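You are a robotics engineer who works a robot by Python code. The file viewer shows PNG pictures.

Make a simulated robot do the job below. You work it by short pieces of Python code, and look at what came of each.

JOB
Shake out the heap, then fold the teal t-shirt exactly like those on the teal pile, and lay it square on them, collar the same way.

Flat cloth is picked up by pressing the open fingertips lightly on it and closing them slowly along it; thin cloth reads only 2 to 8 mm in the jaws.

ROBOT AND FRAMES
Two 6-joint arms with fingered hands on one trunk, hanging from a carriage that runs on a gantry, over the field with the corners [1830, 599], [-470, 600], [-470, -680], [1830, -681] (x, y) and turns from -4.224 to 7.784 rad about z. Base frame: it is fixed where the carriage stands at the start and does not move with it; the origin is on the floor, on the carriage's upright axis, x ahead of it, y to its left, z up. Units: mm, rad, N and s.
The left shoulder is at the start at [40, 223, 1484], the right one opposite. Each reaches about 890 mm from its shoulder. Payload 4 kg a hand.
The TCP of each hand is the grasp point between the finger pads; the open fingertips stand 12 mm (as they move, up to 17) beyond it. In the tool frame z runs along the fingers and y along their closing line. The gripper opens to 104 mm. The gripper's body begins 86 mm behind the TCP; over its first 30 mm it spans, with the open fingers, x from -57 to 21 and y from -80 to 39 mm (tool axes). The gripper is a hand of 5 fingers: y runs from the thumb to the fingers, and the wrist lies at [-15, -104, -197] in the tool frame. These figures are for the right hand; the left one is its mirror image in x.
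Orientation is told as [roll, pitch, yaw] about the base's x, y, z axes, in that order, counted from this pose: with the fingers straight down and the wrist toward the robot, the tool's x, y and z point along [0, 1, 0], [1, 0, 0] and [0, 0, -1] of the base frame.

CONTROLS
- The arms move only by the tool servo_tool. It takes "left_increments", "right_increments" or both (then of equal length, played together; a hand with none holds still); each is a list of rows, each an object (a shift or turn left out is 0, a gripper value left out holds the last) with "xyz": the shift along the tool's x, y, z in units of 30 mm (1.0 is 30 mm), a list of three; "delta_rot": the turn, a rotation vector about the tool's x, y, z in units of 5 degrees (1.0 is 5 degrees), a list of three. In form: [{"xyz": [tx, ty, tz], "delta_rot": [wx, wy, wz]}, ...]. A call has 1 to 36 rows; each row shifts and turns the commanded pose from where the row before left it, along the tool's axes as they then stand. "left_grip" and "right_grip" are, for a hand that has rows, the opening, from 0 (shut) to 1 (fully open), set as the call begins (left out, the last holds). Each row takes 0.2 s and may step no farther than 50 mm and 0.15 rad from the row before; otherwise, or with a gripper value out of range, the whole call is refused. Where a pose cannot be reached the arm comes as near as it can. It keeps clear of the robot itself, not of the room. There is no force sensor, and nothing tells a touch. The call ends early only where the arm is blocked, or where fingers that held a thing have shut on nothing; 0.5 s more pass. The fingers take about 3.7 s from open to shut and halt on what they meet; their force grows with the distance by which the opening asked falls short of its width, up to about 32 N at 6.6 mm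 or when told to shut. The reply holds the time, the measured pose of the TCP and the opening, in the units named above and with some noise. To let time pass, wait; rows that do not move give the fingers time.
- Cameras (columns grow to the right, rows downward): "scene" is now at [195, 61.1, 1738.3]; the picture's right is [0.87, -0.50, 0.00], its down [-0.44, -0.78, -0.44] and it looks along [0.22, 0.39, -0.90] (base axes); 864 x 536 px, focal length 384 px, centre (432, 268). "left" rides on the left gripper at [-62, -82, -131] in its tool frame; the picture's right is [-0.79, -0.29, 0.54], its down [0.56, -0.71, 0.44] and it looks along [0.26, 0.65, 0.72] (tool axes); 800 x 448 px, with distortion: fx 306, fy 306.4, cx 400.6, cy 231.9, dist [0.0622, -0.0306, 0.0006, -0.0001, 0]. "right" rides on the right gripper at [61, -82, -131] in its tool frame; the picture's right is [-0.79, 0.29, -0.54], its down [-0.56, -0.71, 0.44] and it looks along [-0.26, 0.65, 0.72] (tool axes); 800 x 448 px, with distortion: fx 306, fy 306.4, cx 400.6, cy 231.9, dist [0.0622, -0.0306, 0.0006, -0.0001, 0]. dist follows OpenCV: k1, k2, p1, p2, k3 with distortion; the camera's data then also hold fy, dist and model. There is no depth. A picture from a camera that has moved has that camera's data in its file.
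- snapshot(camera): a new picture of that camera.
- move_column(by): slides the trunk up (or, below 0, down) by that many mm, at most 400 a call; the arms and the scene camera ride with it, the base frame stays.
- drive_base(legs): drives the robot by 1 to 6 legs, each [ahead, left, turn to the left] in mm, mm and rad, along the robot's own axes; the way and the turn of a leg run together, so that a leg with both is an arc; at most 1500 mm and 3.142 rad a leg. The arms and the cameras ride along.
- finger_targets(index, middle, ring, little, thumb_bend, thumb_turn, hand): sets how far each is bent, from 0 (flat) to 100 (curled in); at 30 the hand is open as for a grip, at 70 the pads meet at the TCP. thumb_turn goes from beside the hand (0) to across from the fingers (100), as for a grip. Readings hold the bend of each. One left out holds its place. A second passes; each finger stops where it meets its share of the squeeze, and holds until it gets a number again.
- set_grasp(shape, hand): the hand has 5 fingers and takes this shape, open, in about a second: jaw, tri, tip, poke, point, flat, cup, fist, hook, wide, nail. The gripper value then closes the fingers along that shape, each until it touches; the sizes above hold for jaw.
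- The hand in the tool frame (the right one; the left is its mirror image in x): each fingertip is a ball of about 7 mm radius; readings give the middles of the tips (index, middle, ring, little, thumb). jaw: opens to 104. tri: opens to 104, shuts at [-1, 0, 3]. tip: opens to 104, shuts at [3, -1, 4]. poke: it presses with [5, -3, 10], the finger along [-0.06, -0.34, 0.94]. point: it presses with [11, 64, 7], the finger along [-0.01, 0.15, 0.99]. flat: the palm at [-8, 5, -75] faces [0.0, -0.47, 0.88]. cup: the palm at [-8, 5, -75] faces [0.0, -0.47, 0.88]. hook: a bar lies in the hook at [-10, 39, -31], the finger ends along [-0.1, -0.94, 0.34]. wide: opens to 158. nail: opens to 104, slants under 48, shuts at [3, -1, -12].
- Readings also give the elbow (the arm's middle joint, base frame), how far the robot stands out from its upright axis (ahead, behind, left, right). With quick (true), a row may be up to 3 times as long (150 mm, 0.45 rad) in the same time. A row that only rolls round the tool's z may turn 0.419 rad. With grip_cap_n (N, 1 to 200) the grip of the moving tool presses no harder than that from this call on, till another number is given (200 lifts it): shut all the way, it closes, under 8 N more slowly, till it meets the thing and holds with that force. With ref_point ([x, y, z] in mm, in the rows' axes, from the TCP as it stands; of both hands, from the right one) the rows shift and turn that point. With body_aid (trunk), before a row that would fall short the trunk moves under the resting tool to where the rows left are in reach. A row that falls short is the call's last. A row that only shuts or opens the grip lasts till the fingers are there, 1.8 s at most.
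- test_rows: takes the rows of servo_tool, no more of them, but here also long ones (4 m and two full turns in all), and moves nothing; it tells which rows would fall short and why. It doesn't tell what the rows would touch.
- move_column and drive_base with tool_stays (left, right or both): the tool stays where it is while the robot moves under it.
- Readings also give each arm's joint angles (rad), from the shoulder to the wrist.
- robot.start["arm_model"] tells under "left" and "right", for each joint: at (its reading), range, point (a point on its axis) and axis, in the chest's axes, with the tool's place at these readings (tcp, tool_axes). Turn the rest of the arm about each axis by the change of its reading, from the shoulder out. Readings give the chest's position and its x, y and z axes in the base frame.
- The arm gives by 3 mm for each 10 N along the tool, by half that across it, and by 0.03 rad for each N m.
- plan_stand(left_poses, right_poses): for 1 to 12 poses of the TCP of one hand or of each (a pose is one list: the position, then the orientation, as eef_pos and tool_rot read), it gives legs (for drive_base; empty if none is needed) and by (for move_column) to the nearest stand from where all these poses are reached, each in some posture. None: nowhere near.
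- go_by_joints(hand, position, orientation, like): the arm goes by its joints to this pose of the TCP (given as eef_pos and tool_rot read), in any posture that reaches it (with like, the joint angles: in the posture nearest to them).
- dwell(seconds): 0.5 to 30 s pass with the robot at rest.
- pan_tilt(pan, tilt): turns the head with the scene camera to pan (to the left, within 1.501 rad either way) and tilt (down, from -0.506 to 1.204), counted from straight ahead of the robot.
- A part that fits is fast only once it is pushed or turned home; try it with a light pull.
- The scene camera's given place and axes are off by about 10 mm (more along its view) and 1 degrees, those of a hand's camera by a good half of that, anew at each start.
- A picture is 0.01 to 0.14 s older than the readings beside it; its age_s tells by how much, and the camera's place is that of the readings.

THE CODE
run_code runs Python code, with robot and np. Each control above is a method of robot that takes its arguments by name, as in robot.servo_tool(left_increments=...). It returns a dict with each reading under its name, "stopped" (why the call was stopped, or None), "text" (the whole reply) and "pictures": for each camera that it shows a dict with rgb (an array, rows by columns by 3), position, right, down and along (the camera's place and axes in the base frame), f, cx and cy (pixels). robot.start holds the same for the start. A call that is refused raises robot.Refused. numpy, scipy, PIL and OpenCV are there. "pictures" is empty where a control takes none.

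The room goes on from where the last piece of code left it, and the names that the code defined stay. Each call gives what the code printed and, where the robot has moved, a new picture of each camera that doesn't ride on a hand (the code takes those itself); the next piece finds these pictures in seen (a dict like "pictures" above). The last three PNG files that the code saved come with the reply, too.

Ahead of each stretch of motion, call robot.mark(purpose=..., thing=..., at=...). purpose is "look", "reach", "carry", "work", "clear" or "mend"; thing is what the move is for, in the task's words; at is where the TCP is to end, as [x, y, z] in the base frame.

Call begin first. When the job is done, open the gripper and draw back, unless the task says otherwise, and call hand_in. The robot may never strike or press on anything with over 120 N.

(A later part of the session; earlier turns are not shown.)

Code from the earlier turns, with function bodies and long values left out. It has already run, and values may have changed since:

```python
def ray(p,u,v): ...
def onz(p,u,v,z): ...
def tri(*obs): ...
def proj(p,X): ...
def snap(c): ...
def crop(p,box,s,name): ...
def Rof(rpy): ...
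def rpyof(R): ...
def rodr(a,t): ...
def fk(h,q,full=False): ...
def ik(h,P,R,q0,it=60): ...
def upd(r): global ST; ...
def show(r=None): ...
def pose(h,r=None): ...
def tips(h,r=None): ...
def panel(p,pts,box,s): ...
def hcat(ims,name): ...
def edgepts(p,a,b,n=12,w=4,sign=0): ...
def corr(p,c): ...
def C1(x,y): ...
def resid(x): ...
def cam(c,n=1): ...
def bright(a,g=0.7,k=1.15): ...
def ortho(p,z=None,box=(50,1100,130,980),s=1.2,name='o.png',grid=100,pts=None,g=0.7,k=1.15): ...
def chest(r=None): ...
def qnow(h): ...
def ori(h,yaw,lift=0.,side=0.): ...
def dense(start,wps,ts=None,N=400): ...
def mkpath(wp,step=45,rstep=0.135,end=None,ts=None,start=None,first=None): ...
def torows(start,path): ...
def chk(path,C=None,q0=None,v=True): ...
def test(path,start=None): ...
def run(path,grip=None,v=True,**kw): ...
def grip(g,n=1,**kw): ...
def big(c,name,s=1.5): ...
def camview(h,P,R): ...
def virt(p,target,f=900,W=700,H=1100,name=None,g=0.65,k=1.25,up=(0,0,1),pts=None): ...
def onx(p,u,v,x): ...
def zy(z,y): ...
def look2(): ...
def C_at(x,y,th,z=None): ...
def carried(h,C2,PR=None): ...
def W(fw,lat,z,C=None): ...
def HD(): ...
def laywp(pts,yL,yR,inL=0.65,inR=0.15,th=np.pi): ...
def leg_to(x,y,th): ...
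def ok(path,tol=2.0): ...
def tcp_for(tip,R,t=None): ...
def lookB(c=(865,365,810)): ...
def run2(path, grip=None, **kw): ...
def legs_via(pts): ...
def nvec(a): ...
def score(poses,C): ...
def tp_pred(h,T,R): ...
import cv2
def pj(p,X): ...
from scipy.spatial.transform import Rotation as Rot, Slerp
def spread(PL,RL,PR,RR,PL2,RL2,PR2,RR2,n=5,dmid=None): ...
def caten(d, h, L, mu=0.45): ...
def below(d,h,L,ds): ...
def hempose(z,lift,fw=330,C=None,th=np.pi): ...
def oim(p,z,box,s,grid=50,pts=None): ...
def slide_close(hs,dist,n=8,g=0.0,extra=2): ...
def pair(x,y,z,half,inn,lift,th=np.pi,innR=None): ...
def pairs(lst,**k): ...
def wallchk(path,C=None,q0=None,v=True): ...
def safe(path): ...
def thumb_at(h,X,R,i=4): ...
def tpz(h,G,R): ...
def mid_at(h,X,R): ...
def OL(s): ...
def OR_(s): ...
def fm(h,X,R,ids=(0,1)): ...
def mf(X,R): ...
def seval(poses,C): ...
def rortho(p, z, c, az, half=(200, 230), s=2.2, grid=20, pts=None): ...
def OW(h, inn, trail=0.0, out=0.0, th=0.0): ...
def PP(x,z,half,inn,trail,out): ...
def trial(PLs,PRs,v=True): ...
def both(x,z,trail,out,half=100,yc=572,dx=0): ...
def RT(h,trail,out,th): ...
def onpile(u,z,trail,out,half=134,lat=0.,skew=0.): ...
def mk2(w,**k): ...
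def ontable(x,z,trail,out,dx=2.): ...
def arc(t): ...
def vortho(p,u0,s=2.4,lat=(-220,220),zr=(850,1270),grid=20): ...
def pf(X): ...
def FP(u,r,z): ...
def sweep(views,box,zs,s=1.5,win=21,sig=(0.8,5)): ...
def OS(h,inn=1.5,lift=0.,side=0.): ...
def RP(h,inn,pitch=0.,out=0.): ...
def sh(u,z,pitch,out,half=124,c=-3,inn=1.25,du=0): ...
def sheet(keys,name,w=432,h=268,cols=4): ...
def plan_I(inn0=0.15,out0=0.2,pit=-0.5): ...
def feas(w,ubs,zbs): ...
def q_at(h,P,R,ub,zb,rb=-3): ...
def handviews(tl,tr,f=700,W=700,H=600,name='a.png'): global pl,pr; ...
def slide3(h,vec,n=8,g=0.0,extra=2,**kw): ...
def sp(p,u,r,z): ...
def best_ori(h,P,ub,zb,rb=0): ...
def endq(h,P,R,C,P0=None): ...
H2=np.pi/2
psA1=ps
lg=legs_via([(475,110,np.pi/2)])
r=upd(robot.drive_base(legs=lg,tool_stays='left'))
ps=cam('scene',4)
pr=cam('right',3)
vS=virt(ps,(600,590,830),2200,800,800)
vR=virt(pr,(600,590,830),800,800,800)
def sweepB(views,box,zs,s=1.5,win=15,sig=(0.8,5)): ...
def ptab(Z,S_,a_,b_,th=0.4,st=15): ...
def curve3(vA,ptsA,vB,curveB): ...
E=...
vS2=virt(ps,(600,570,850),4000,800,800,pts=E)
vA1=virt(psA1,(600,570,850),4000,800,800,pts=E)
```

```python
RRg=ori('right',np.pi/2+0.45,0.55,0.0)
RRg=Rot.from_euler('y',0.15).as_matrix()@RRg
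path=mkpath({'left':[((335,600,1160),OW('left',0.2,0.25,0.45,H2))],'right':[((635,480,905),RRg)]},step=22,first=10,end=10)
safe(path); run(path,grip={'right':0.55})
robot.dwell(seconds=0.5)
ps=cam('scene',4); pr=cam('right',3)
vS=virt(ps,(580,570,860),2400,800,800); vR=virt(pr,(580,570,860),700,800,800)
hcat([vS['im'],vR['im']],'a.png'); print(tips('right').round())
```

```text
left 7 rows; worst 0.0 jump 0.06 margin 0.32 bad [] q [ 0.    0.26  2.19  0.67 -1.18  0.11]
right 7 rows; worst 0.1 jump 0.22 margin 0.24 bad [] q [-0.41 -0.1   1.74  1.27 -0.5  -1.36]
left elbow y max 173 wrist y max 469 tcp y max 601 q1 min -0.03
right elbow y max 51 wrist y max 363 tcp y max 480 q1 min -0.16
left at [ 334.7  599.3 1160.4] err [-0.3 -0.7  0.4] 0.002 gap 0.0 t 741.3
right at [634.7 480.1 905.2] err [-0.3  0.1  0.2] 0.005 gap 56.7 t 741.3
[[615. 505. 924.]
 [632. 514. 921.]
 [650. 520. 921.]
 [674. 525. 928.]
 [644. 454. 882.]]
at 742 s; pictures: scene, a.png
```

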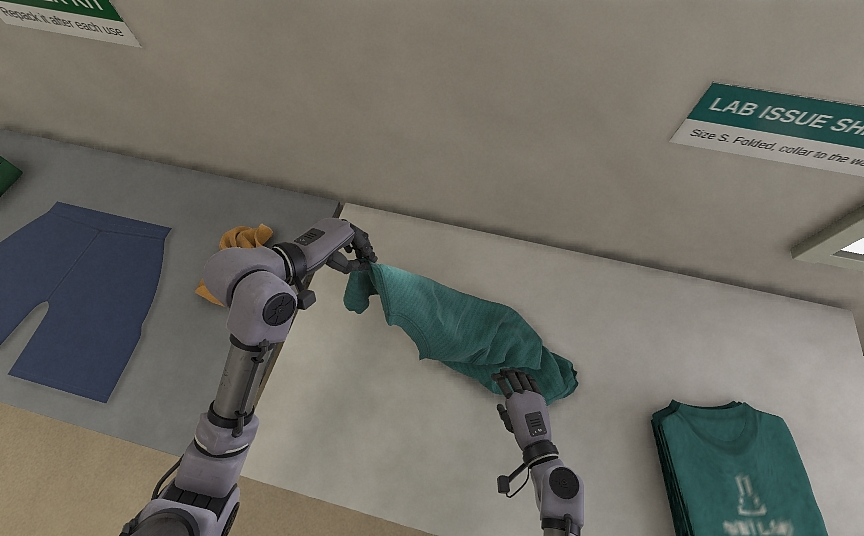

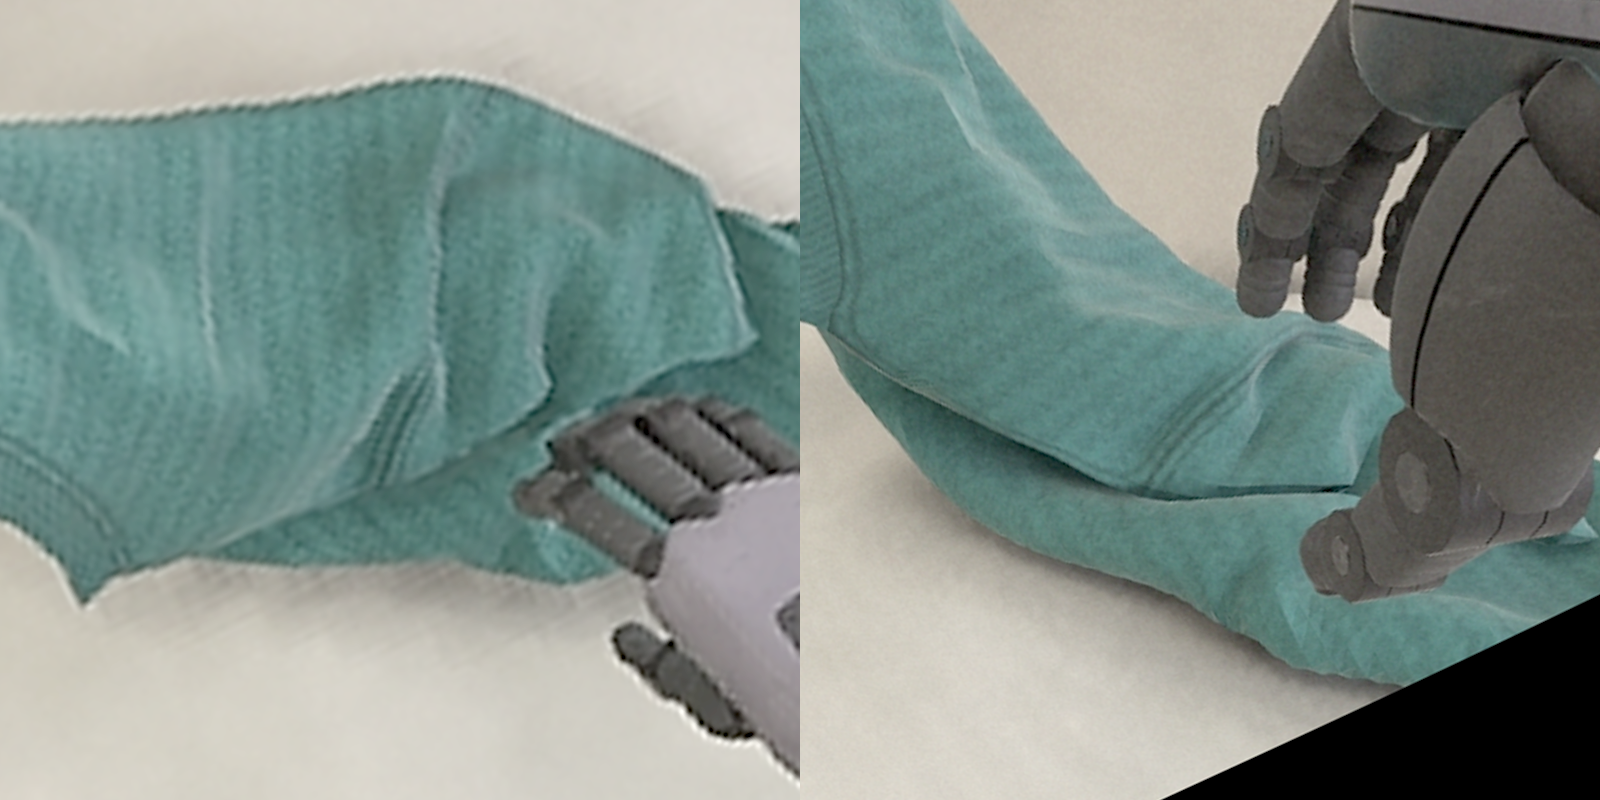

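```python
for nm,a,b in [('armhole top',(383,487),(345,488)),('collar seam',(130,567),(30,335)),('sleeve corner',(548,392),(550,487)),('armhole ridge',(432,345),(455,372))]:
    X,e=tri((vS,*a),(vR,*b)); print(nm,X.round(),np.round(e,1))
E=curve3(vR,[(100,380),(180,415),(260,455),(310,480)],vS,[(130,567),(200,548),(270,525),(330,503),(383,487)])
ptab(*sweepB([ps,pr],(520,650,500,630),np.arange(800,910,1.5),win=21,sig=(1.2,6)),th=0.3)
```

```text
armhole top [566. 543. 833.] [0.9 0.9]
collar seam [465. 516. 896.] [2.6 2.6]
sleeve corner [641. 569. 831.] [0.1 0.1]
armhole ridge [597. 588. 867.] [0.9 0.9]
(100, 380) [480. 523. 876.] 0.1 [168. 557.]
(180, 415) [507. 529. 863.] 0.0 [238. 535.]
(260, 455) [534. 537. 846.] 0.0 [304. 512.]
(310, 480) [552. 542. 835.] 0.1 [346. 498.]
      520  530  540  550  560  570  580  590  600  610  620  630  640
 630  863  800  828  842  857  834  887  899  870  822  821  862  852
 620  900  902  828  842  840  836  888  809  870  870    .  862  863
 610  809  810  812  840  840  838  850  850  869  870  857  863  863
 600  800  870  870  840  839  899  808  806  868  869  857  888  854
 590  904  851    .  875  854  869  809  808  852  854  854  854  854
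 580  896  812  844  876  899  890  812  856  846  848  852  852  834
 570  898  810    .    .  804  816  863  856  844  845  886  820  833
 560  896  892  892    .  850  852  846  842  840  836  836  834  834
 550  908  908  844  814  850  845  833  836  836  836  836  836  834
 540  848  846  840  818  833  838  838  836  838    .  900  900  833
 530  800  800  800  802  800  800  838  838  828    .  852  908  908
 520  802  802  802  802  800  800  800  905  832  878  880  822  800
 510  802  858  800  852  851  804  852  800  800  800  828  822  800
at 742 s; pictures: none, as the robot has not moved
```

```python
RRg=Rot.from_euler('y',0.5).as_matrix()@ori('right',np.pi/2+0.1,0.6,0.0)
path=mkpath({'left':[((325,600,1212),OW('left',0.2,0.3,0.5,H2))],'right':[((575,490,895),RRg)]},step=18,first=10,end=10)
safe(path); run(path,grip={'right':0.5})
robot.dwell(seconds=0.5)
ps=cam('scene',4); pr=cam('right',3)
vS=virt(ps,(545,560,870),2400,800,800); vR=virt(pr,(545,560,870),600,800,800)
hcat([vS['im'],vR['im']],'a.png'); print(tips('right').round())
```

```text
left 5 rows; worst 0.0 jump 0.04 margin 0.24 bad [] q [ 0.02  0.42  2.27  0.77 -1.13  0.24]
right 5 rows; worst 0.2 jump 0.23 margin 0.2 bad [] q [-0.39 -0.2   1.55  1.98 -0.28 -1.75]
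left elbow y max 179 wrist y max 462 tcp y max 600 q1 min 0.29
right elbow y max 44 wrist y max 310 tcp y max 490 q1 min -0.2
right hand would fall short: row 4, 5 (row 4: the arm would meet the robot's body; short by 8.0 mm and 0.07 rad; the last pose is in reach with the trunk moved by 50.0 mm; with body_aid the robot looks for a place from which the rows are in reach)
left fingertips at the last pose, as now bent (base frame): [[333.0, 602.0, 1212.0], [319.0, 608.0, 1205.0], [303.0, 609.0, 1201.0], [282.0, 613.0, 1205.0], [324.0, 593.0, 1205.0]]
right fingertips at the last pose, as now bent (base frame): [[572.0, 5
Traceback (most recent call last):
  File "code296", line 3, in <module>
    safe(path); run(path,grip={'right':0.5})
    ~~~~^^^^^^
  File "code141", line 10, in safe
    chk(path); w,o=wallchk(path); ok(path)
                                  ~~^^^^^^
  File "code70", line 5, in ok
    if 'every row is in reach' not in r['text']: print(r['text'][:500]);raise RuntimeError('not in reach')
                                                                        ^^^^^^^^^^^^^^^^^^^^^^^^^^^^^^^^^^
RuntimeError: not in reach
at 742 s; pictures: scene
```

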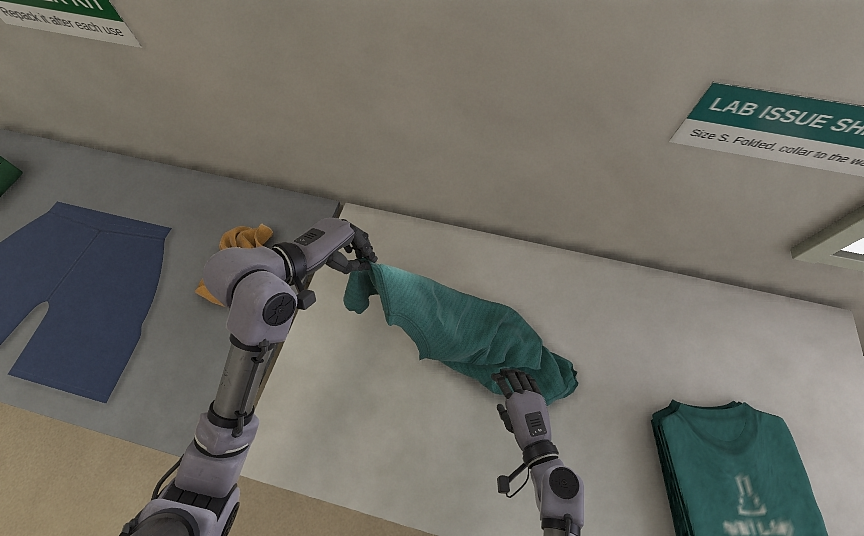

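```python
lg=legs_via([(440,102,HD())]); print(lg); assert abs(lg[0][2])<0.01 and np.hypot(*lg[0][:2])<120
r=upd(robot.drive_base(legs=lg,tool_stays='both')); print(r.get('stopped'),chest()[0],HD(),r['text'][:200])
path=mkpath({'left':[((325,600,1212),OW('left',0.2,0.3,0.55,H2))],'right':[((575,490,895),RRg)]},step=18,first=10,end=10)
safe(path); run(path,grip={'right':0.5})
robot.dwell(seconds=0.5)
ps=cam('scene',4); pr=cam('right',3)
vS=virt(ps,(545,560,870),2400,800,800); vR=virt(pr,(545,560,870),600,800,800)
hcat([vS['im'],vR['im']],'a.png'); print(tips('right').round())
```

```text
[[-0.26111866307585163, 105.90137778633377, 0.0]]
None [ 469.3  102.4 1490.6] 1.5739963158722972 time_s: 744.4
left_eef_pos: [337.6, 600.1, 1159.4]
left_tool_rot: [-0.396, -0.33, 1.379]
left_finger_gap: 0.0
left_shape: jaw
left_bend: [70.0, 71.0, 72.0, 72.0, 69.0, 100.0]
left_fingertips: [[-6.3, 
left 5 rows; worst 0.0 jump 0.04 margin 0.23 bad [] q [ 0.08  0.    2.29  0.57 -1.34  0.07]
right 5 rows; worst 0.1 jump 0.17 margin 0.38 bad [] q [-0.4  -0.02  1.6   2.04 -0.27 -1.62]
left elbow y max 199 wrist y max 464 tcp y max 600 q1 min -0.13
right elbow y max 38 wrist y max 310 tcp y max 490 q1 min -0.02
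left at [ 325.2  600.1 1211.9] err [ 0.2  0.1 -0.1] 0.003 gap 0.0 t 746.0
right at [574.5 490.2 895.1] err [-0.5  0.2  0.1] 0.002 gap 51.1 t 746.0
[[572. 518. 914.]
 [589. 521. 906.]
 [606. 520. 899.]
 [630. 516. 897.]
 [566. 464. 875.]]
at 747 s; pictures: scene, a.png
```

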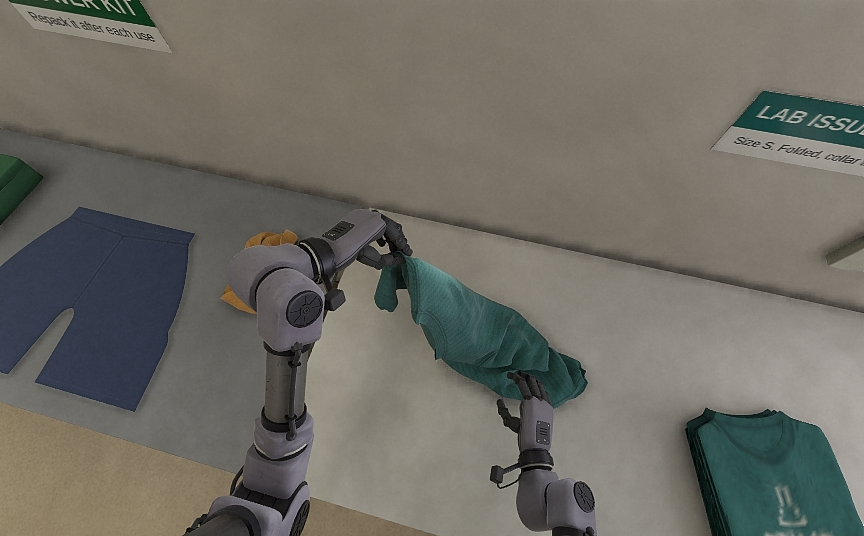

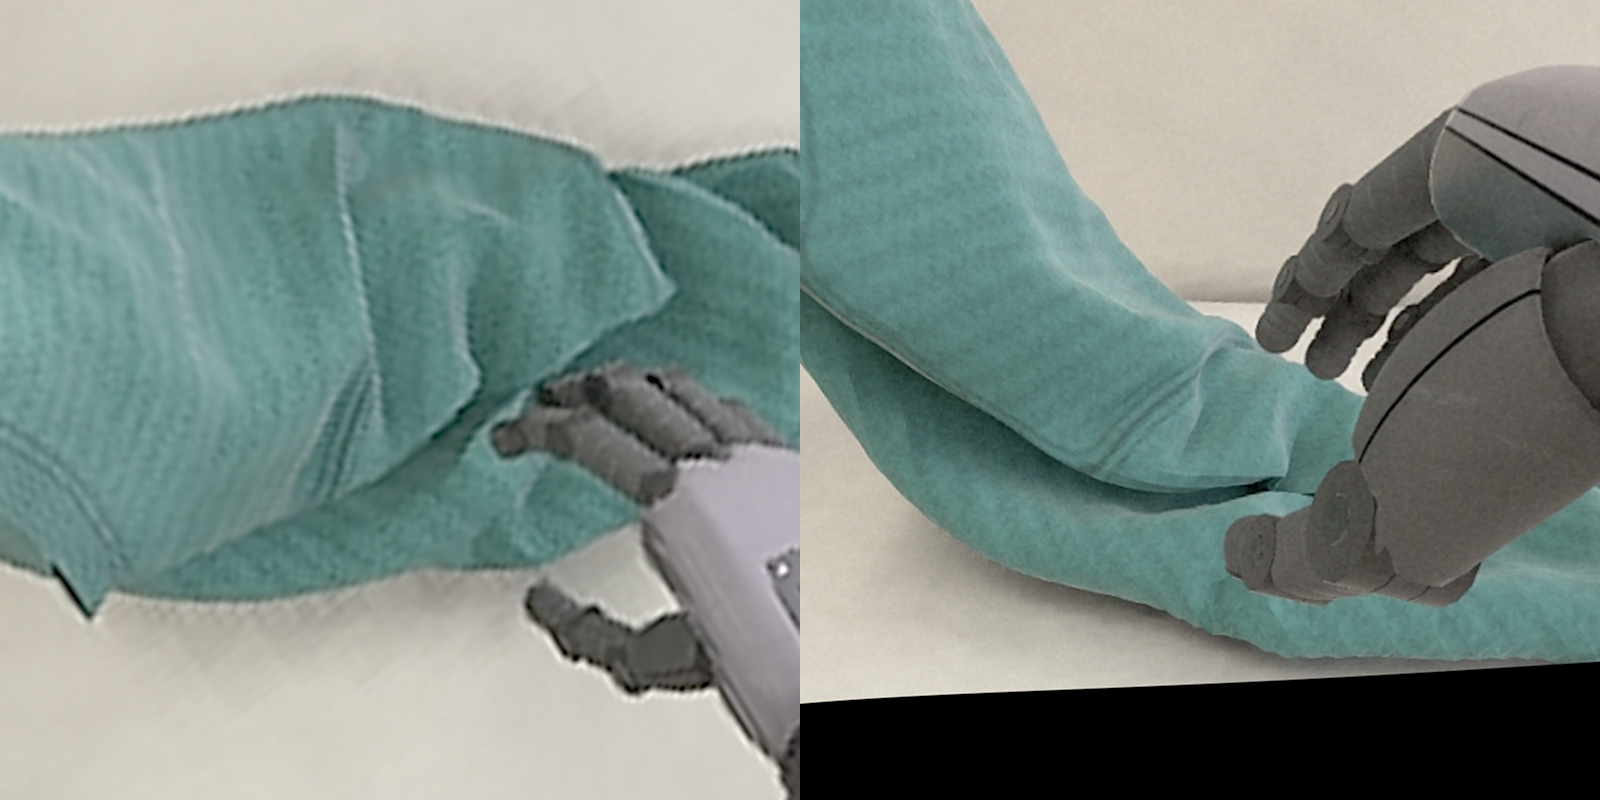

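```python
for nm,a,b in [('armhole top',(322,503),(293,473)),('sleeve corner',(478,393),(487,476)),('armhole ridge',(368,355),(410,355))]:
    X,e=tri((vS,*a),(vR,*b)); print(nm,X.round(),np.round(e,1))
E=curve3(vR,[(100,357),(180,408),(240,450),(350,490)],vS,[(130,575),(200,548),(270,522),(322,503),(400,462),(470,405)])
ptab(*sweepB([ps,pr],(480,610,500,620),np.arange(800,920,1.5),win=21,sig=(1.2,6)),th=0.3)
```

```text
armhole top [504. 538. 847.] [0.6 0.6]
sleeve corner [581. 561. 835.] [1.4 1.4]
armhole ridge [543. 579. 881.] [4.5 4.5]
(100, 357) [445. 526. 899.] 0.0 [181. 555.]
(180, 408) [467. 531. 878.] 0.0 [237. 534.]
(240, 450) [486. 536. 858.] 0.1 [281. 518.]
(350, 490) [526. 543. 837.] 0.1 [370. 478.]
      480  490  500  510  520  530  540  550  560  570  580  590  600
 620  800  912  834  824  862  892  890  872  832  860  860  854  900
 610  800  912  912  826  896    .  874  874  833  862  854  854  846
 600  832  918  828  828  878  878  875  874  858  860  856  856  863
 590  848  892  830  830  880  880  875  875  860  858  834  836  875
 580  818  896  803  911  918  806  857  856  854  854  836  833  875
 570  878  896  803  874  874  809  851  851  814  918  842  834  875
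 560  876    .    .  872  875  878  850  850  834  918  914  845  893
 550  809  816  870  870  902  904  834  834  834  914  916    .  848
 540  890    .  910  896  839  838  836  836  838  838  911    .    .
 530  821    .  845  896  888  839  839  840  840    .  912  860  860
 520  802  802  804  802  802  839  839  839  916  917  917  860  858
 510  800  804  804  803  802  800  800  824  832  874  917  818  826
at 747 s; pictures: none, as the robot has not moved
```

```python
path=mkpath({'right':[((520,510,872),RRg),((497,535,862),RRg),((492,566,860),RRg)]},step=18,end=7)
safe(path); run(path,grip={'right':0.64})
pr=cam('right',3); ps=cam('scene',3); pl=cam('left',2)
vR=virt(pr,(490,555,860),900,800,800); vS=virt(ps,(490,560,870),3000,800,800)
hcat([vS['im'],vR['im']],'a.png'); print(tips('right').round())
```

```text
right 8 rows; worst 0.2 jump 0.11 margin 0.27 bad [] q [-0.08 -0.13  1.1   2.48 -0.35 -2.19]
right elbow y max 144 wrist y max 371 tcp y max 566 q1 min -0.13
right at [491.8 565.8 859.4] err [-0.2 -0.2 -0.6] 0.002 gap 66.3 t 750.3
[[490. 600. 883.]
 [506. 602. 873.]
 [525. 601. 867.]
 [551. 597. 864.]
 [483. 534. 836.]]
at 751 s; pictures: scene, a.png
```

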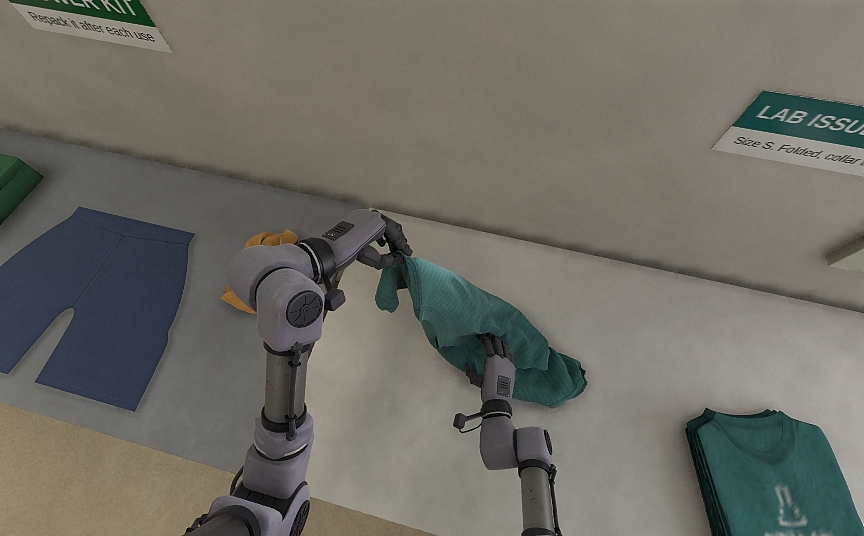

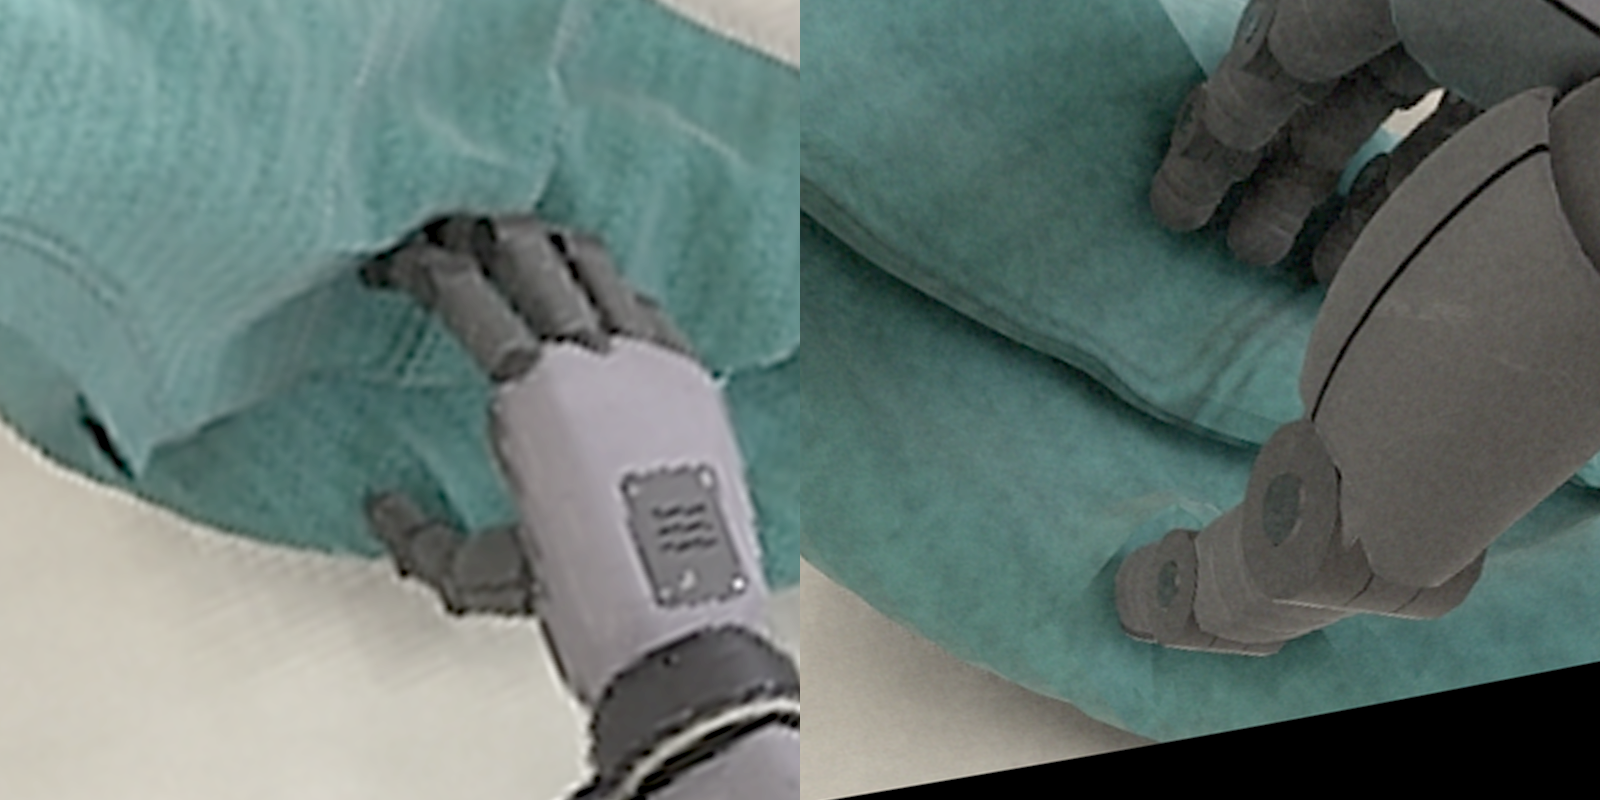

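```python
X,e=tri((vS,405,383),(vR,385,420)); print(X.round(),e)
P,R=pose('right'); print('tool',(R.T@(X-P)).round())
E=curve3(vR,[(150,300),(230,338),(290,365),(340,400)],vS,[(200,425),(260,395),(310,383),(360,382),(405,383)])
print([(R.T@(x-P)).round() for x in E])
```

```text
[491. 572. 846.] [2.6586856026087675, 2.6586856026087773]
tool [-7. -2. 13.]
(150, 300) [447. 567. 875.] 0.0 [258. 396.]
(230, 338) [459. 571. 866.] 0.0 [297. 386.]
(290, 365) [470. 572. 859.] 0.1 [332. 383.]
(340, 400) [480. 574. 850.] 0.1 [361. 382.]
[array([47.,  1., 10.]), array([31.,  1., 13.]), array([18.,  1., 14.]), array([ 5., -1., 17.])]
at 751 s; pictures: none, as the robot has not moved
```

```python
Pt=np.array([484,520,850.])-RRg@np.array([0,-60,2.])
path=mkpath({'right':[(Pt,RRg)]},step=7); safe(path); run(path,grip={'right':1.0})
robot.dwell(seconds=0.5)
pr=cam('right',3); ps=cam('scene',3)
vR=virt(pr,(490,555,860),900,800,800); vS=virt(ps,(490,560,870),3000,800,800)
hcat([vS['im'],vR['im']],'a.png'); print(tips('right').round())
```

```text
right 4 rows; worst 0.2 jump 0.13 margin 0.24 bad [] q [-0.15 -0.17  1.31  2.09 -0.25 -1.82]
right elbow y max 139 wrist y max 373 tcp y max 568 q1 min -0.17
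right at [497.1 568.5 883.4] err [ 0.3  0.4 -0.1] 0.003 gap 97.3 t 754.7
[[498. 617. 918.]
 [515. 620. 908.]
 [535. 621. 900.]
 [565. 609. 899.]
 [485. 521. 852.]]
at 756 s; pictures: scene, a.png
```

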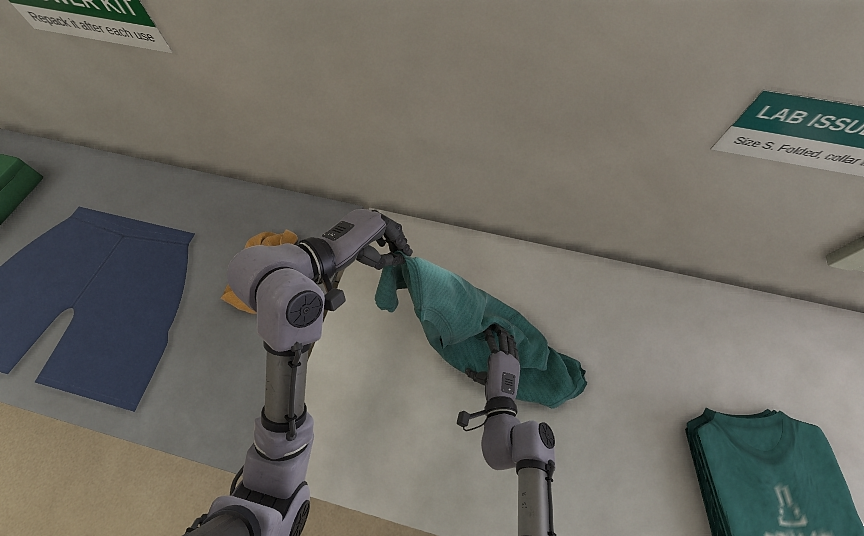

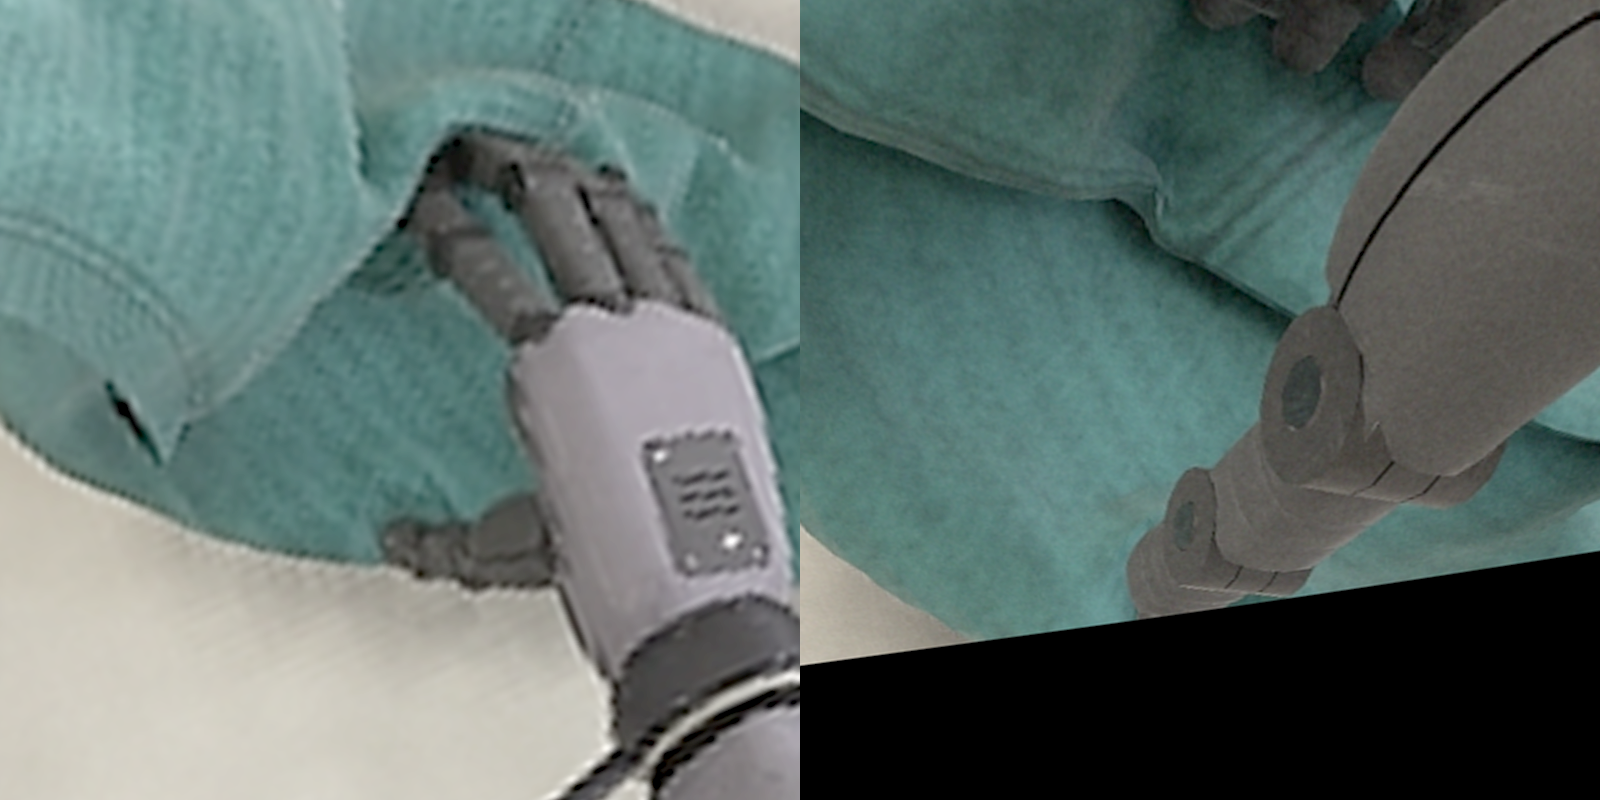

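```python
P,R=pose('right')
X,e=tri((vS,388,293),(vR,395,262)); print(X.round(),e,(R.T@(X-P)).round())
E=curve3(vR,[(50,130),(150,168),(240,193),(310,198),(352,190)],vS,[(215,405),(265,360),(305,310),(350,270),(385,235),(410,200)])
print([(R.T@(x-P)).round() for x in E])
ptab(*sweepB([ps,pr],(430,540,520,640),np.arange(800,920,1.5),win=21,sig=(1.2,6)),th=0.3)
hcat([virt(pr,(480,595,875),1300,800,800)['im'],virt(ps,(480,595,875),5000,800,800)['im']],'a.png')
```

```text
[492. 596. 867.] [0.7757080465776528, 0.7757080465777773] [-6. 13. 29.]
(50, 130) [436. 558. 912.] 0.0 [223. 398.]
(150, 168) [448. 569. 901.] 0.1 [256. 368.]
(240, 193) [461. 583. 890.] 0.1 [292. 326.]
(310, 198) [473. 595. 883.] 0.0 [327. 291.]
(352, 190) [482. 601. 882.] 0.0 [351. 269.]
[array([68., -6.,  1.]), array([51., -0., 10.]), array([33.,  8., 20.]), array([18., 17., 26.]), array([ 9., 23., 26.])]
      430  440  450  460  470  480  490  500  510  520  530
 640  896  800  838  892  892  914  918  917  916    .    .
 630  914    .    .  892  892  917  918  918  856  917    .
 620  914  911    .  916  896  918  918  912  839  838  874
 610  908  908    .    .  896    .  864    .  839  840    .
 600  908    .    .  893  887  899  858    .    .    .    .
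 590  912    .    .    .    .  846  845  860  863    .  803
 580  912  912  802  851  850  846    .  862  863    .    .
 570  851  868  860  851  844  840    .    .    .  899  834
 560  868  868  852  850  918  888  804  880    .  900  900
 550  886  854  846  846  914    .  804  869    .  905  846
 540  868  854  854  845  840    .  890  870  833  830  910
 530  834  836  854  852  844  840  869  832  833  832  832
at 756 s; pictures: a.png
```

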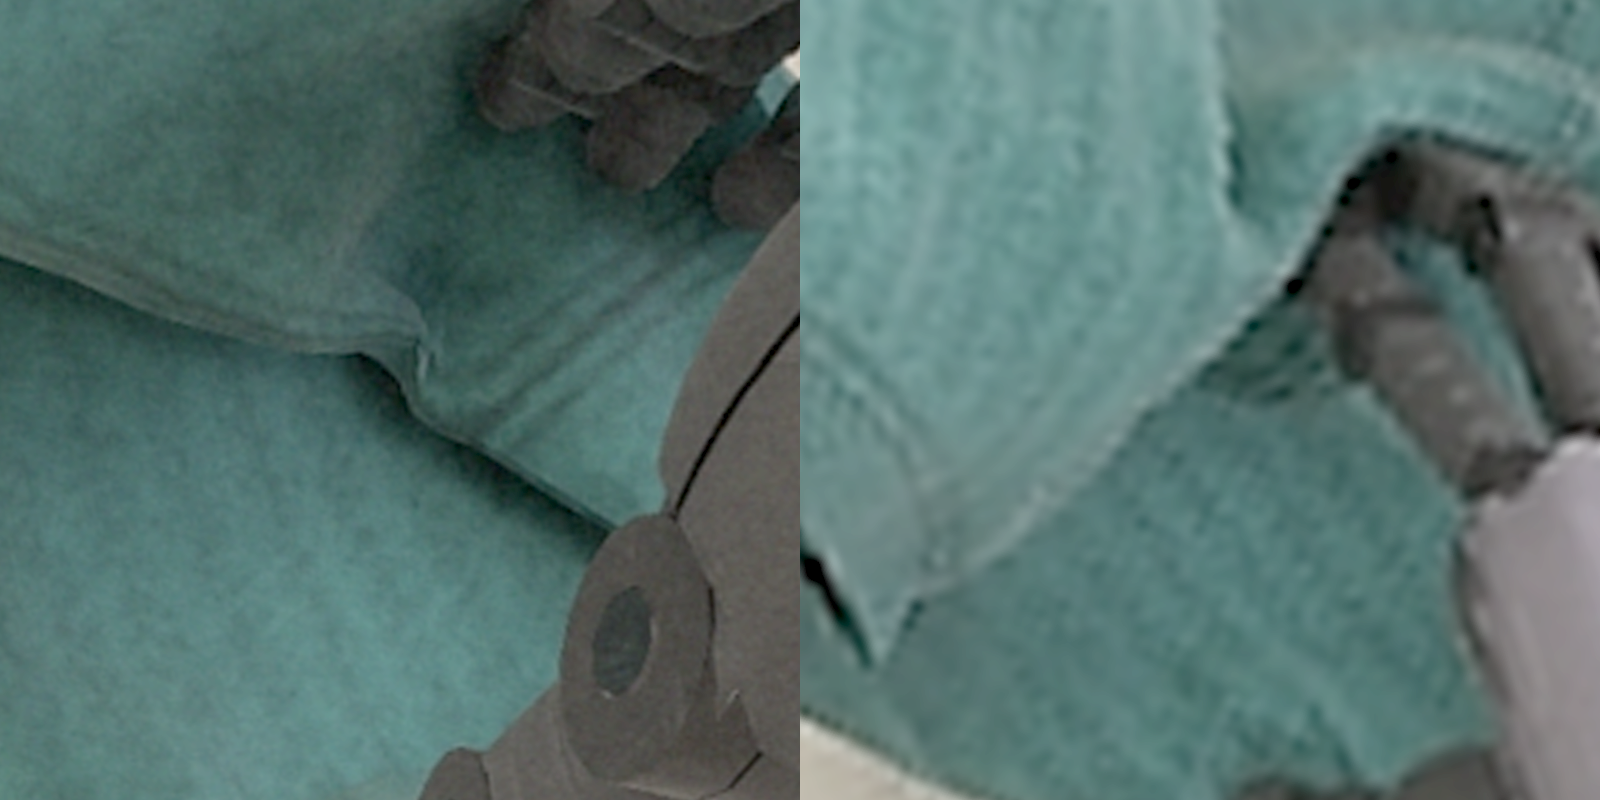

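```python
def goclose(h,target,g,n,extra=1):
    slide3(h,np.array(target,float)-pose(h)[0],n=n,g=g,extra=extra)
Pt=np.array([478,580,856.])-RRg@np.array([0,-26,3.])
goclose('right',Pt,0.37,10)
pr=cam('right',3); ps=cam('scene',3)
vR=virt(pr,(480,595,870),1100,800,800); vS=virt(ps,(480,595,870),4000,800,800)
hcat([vS['im'],vR['im']],'a.png'); print(tips('right').round())
```

```text
right gap 38.1 [ 326.1 -624.3  872.7] [56.0, 56.0, 55.0, 55.0, 56.0, 100.0] 760.4 None
[[482. 622. 887.]
 [497. 623. 879.]
 [515. 623. 873.]
 [538. 619. 871.]
 [478. 579. 856.]]
at 761 s; pictures: scene, a.png
```

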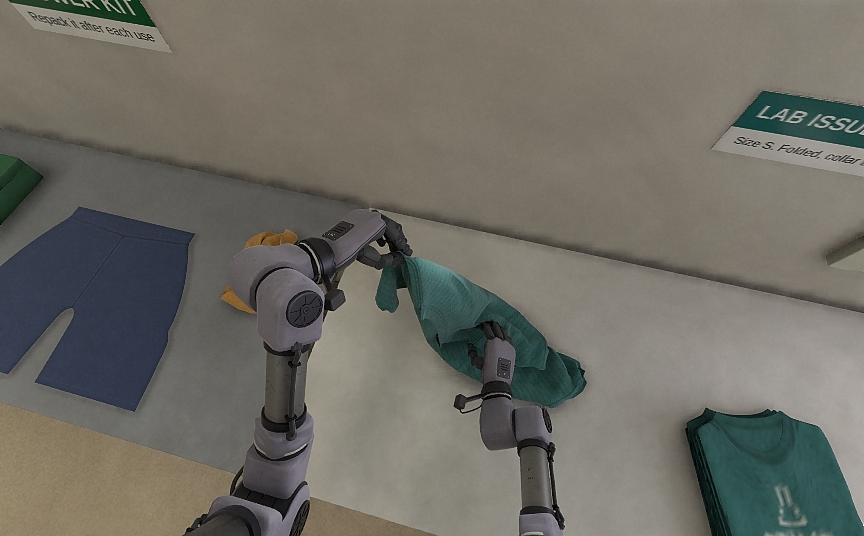

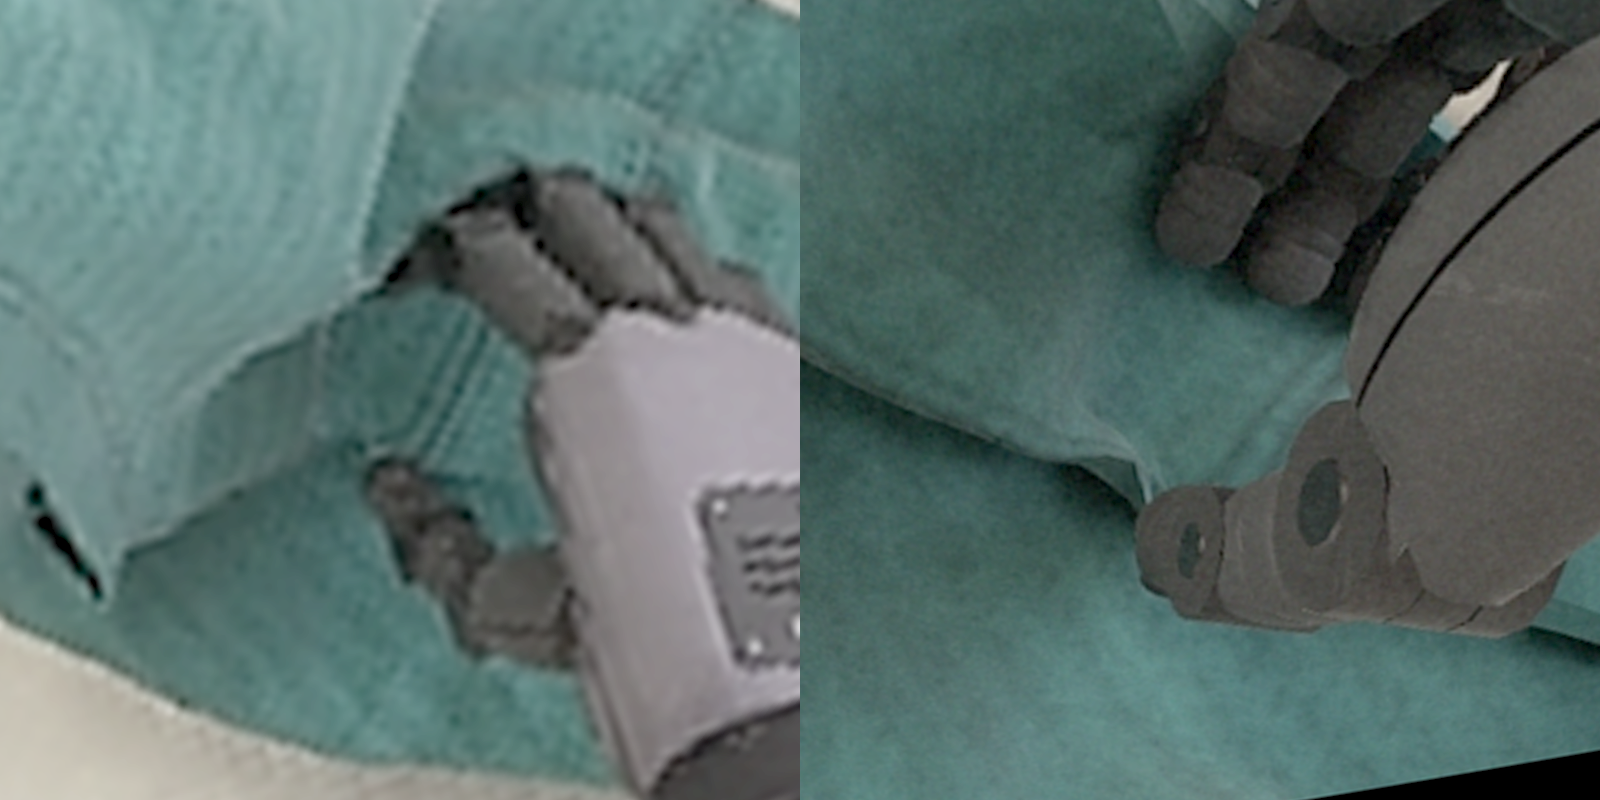

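```python
X,e=tri((vS,325,445),(vR,272,462)); print(X.round(),e)
P0=pose('right')[0]
path=mkpath({'right':[(P0+[-7,-3,-7],RRg)]},step=6); safe(path); run(path)
Pt=np.array([471,607,853.])-RRg@np.array([0,-8,3.])
goclose('right',Pt,0.0,7,extra=3)
pr=cam('right',3); ps=cam('scene',3)
vR=virt(pr,(475,605,860),1100,800,800); vS=virt(ps,(475,605,860),4000,800,800)
hcat([vS['im'],vR['im']],'a.png'); print(tips('right').round())
```

```text
[461. 588. 864.] [0.30732372424315824, 0.30732372424301696]
right 2 rows; worst 0.1 jump 0.07 margin 0.25 bad [] q [ 0.   -0.15  1.01  2.52 -0.34 -2.24]
right elbow y max 175 wrist y max 403 tcp y max 598 q1 min -0.15
right at [478.3 595.8 865.4] err [ 0.5 -0.5 -0.3] 0.001 gap 38.1 t 764.1
right gap 0.0 [ 341.3 -631.7  859. ] [70.0, 71.0, 72.0, 72.0, 70.0, 100.0] 766.6 None
[[468. 616. 859.]
 [481. 618. 852.]
 [496. 615. 847.]
 [517. 610. 847.]
 [475. 614. 857.]]
at 767 s; pictures: scene, a.png
```

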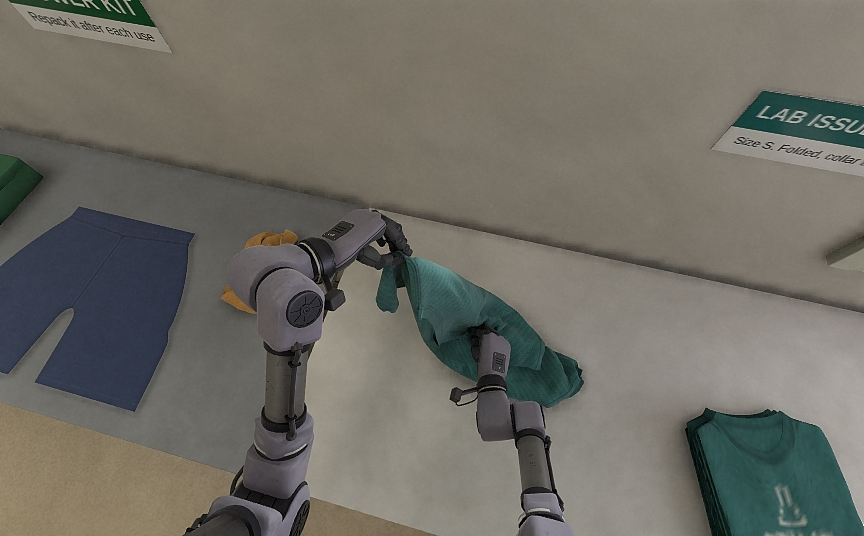

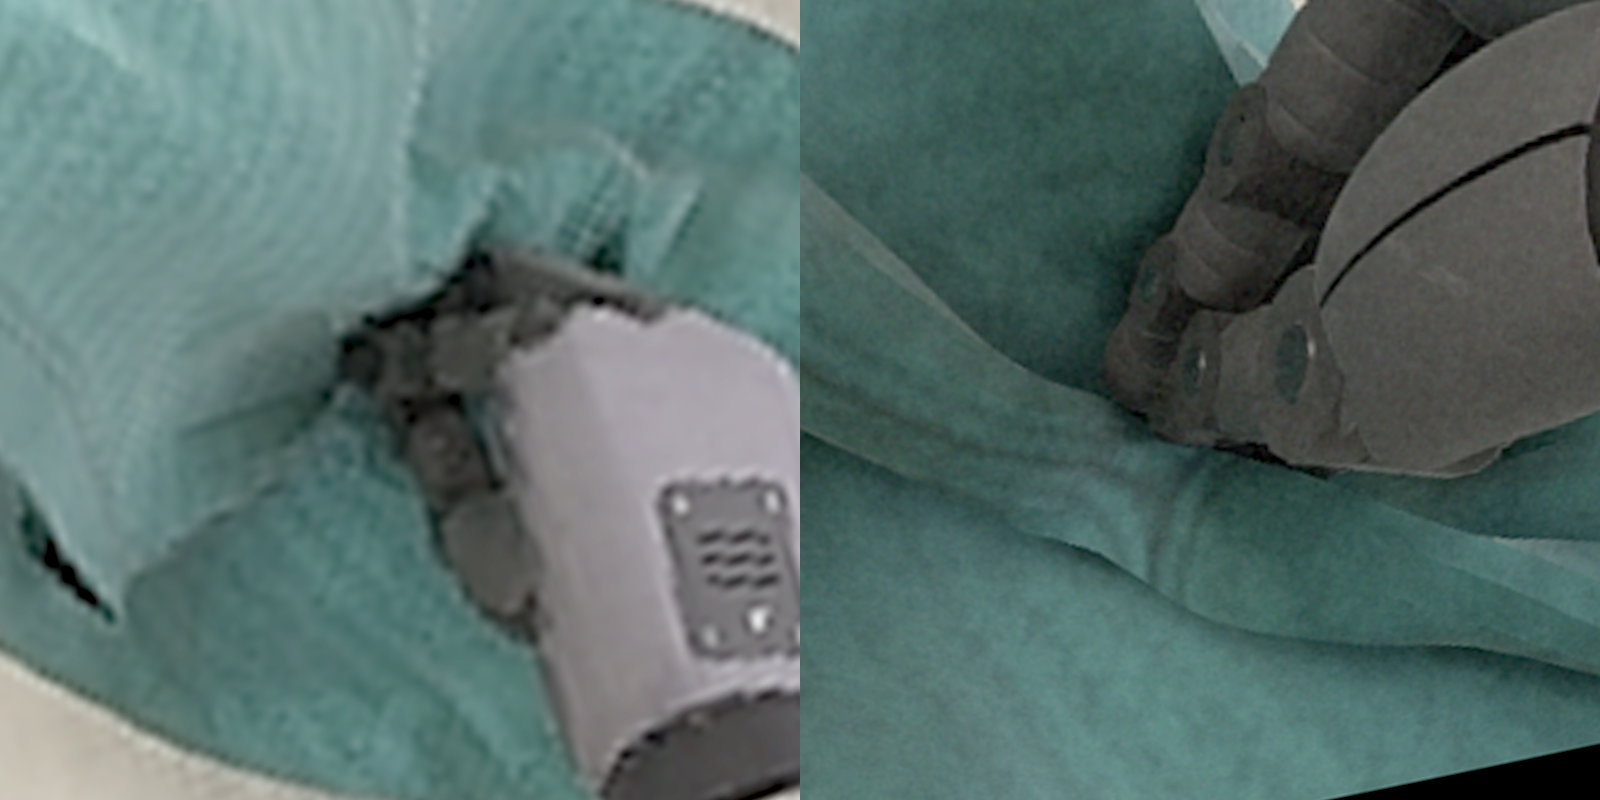

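```python
P0=pose('right')[0]
path=mkpath({'right':[(P0+[12,-30,22],RRg)]},step=12); safe(path); run(path)
robot.dwell(seconds=0.5)
pr=cam('right',3); ps=cam('scene',3)
vR=virt(pr,(480,590,860),1000,800,800); vS=virt(ps,(480,590,860),3000,800,800)
hcat([vS['im'],vR['im']],'a.png'); print(tips('right').round())
```

```text
right 4 rows; worst 0.2 jump 0.14 margin 0.23 bad [] q [-0.1  -0.17  1.23  2.21 -0.26 -1.94]
right elbow y max 187 wrist y max 410 tcp y max 605 q1 min -0.17
right at [485.5 582.3 880.9] err [-0.6 -0.1 -0.1] 0.002 gap 0.0 t 770.8
[[479. 589. 882.]
 [493. 588. 875.]
 [509. 587. 870.]
 [531. 583. 872.]
 [484. 581. 876.]]
at 772 s; pictures: scene, a.png
```

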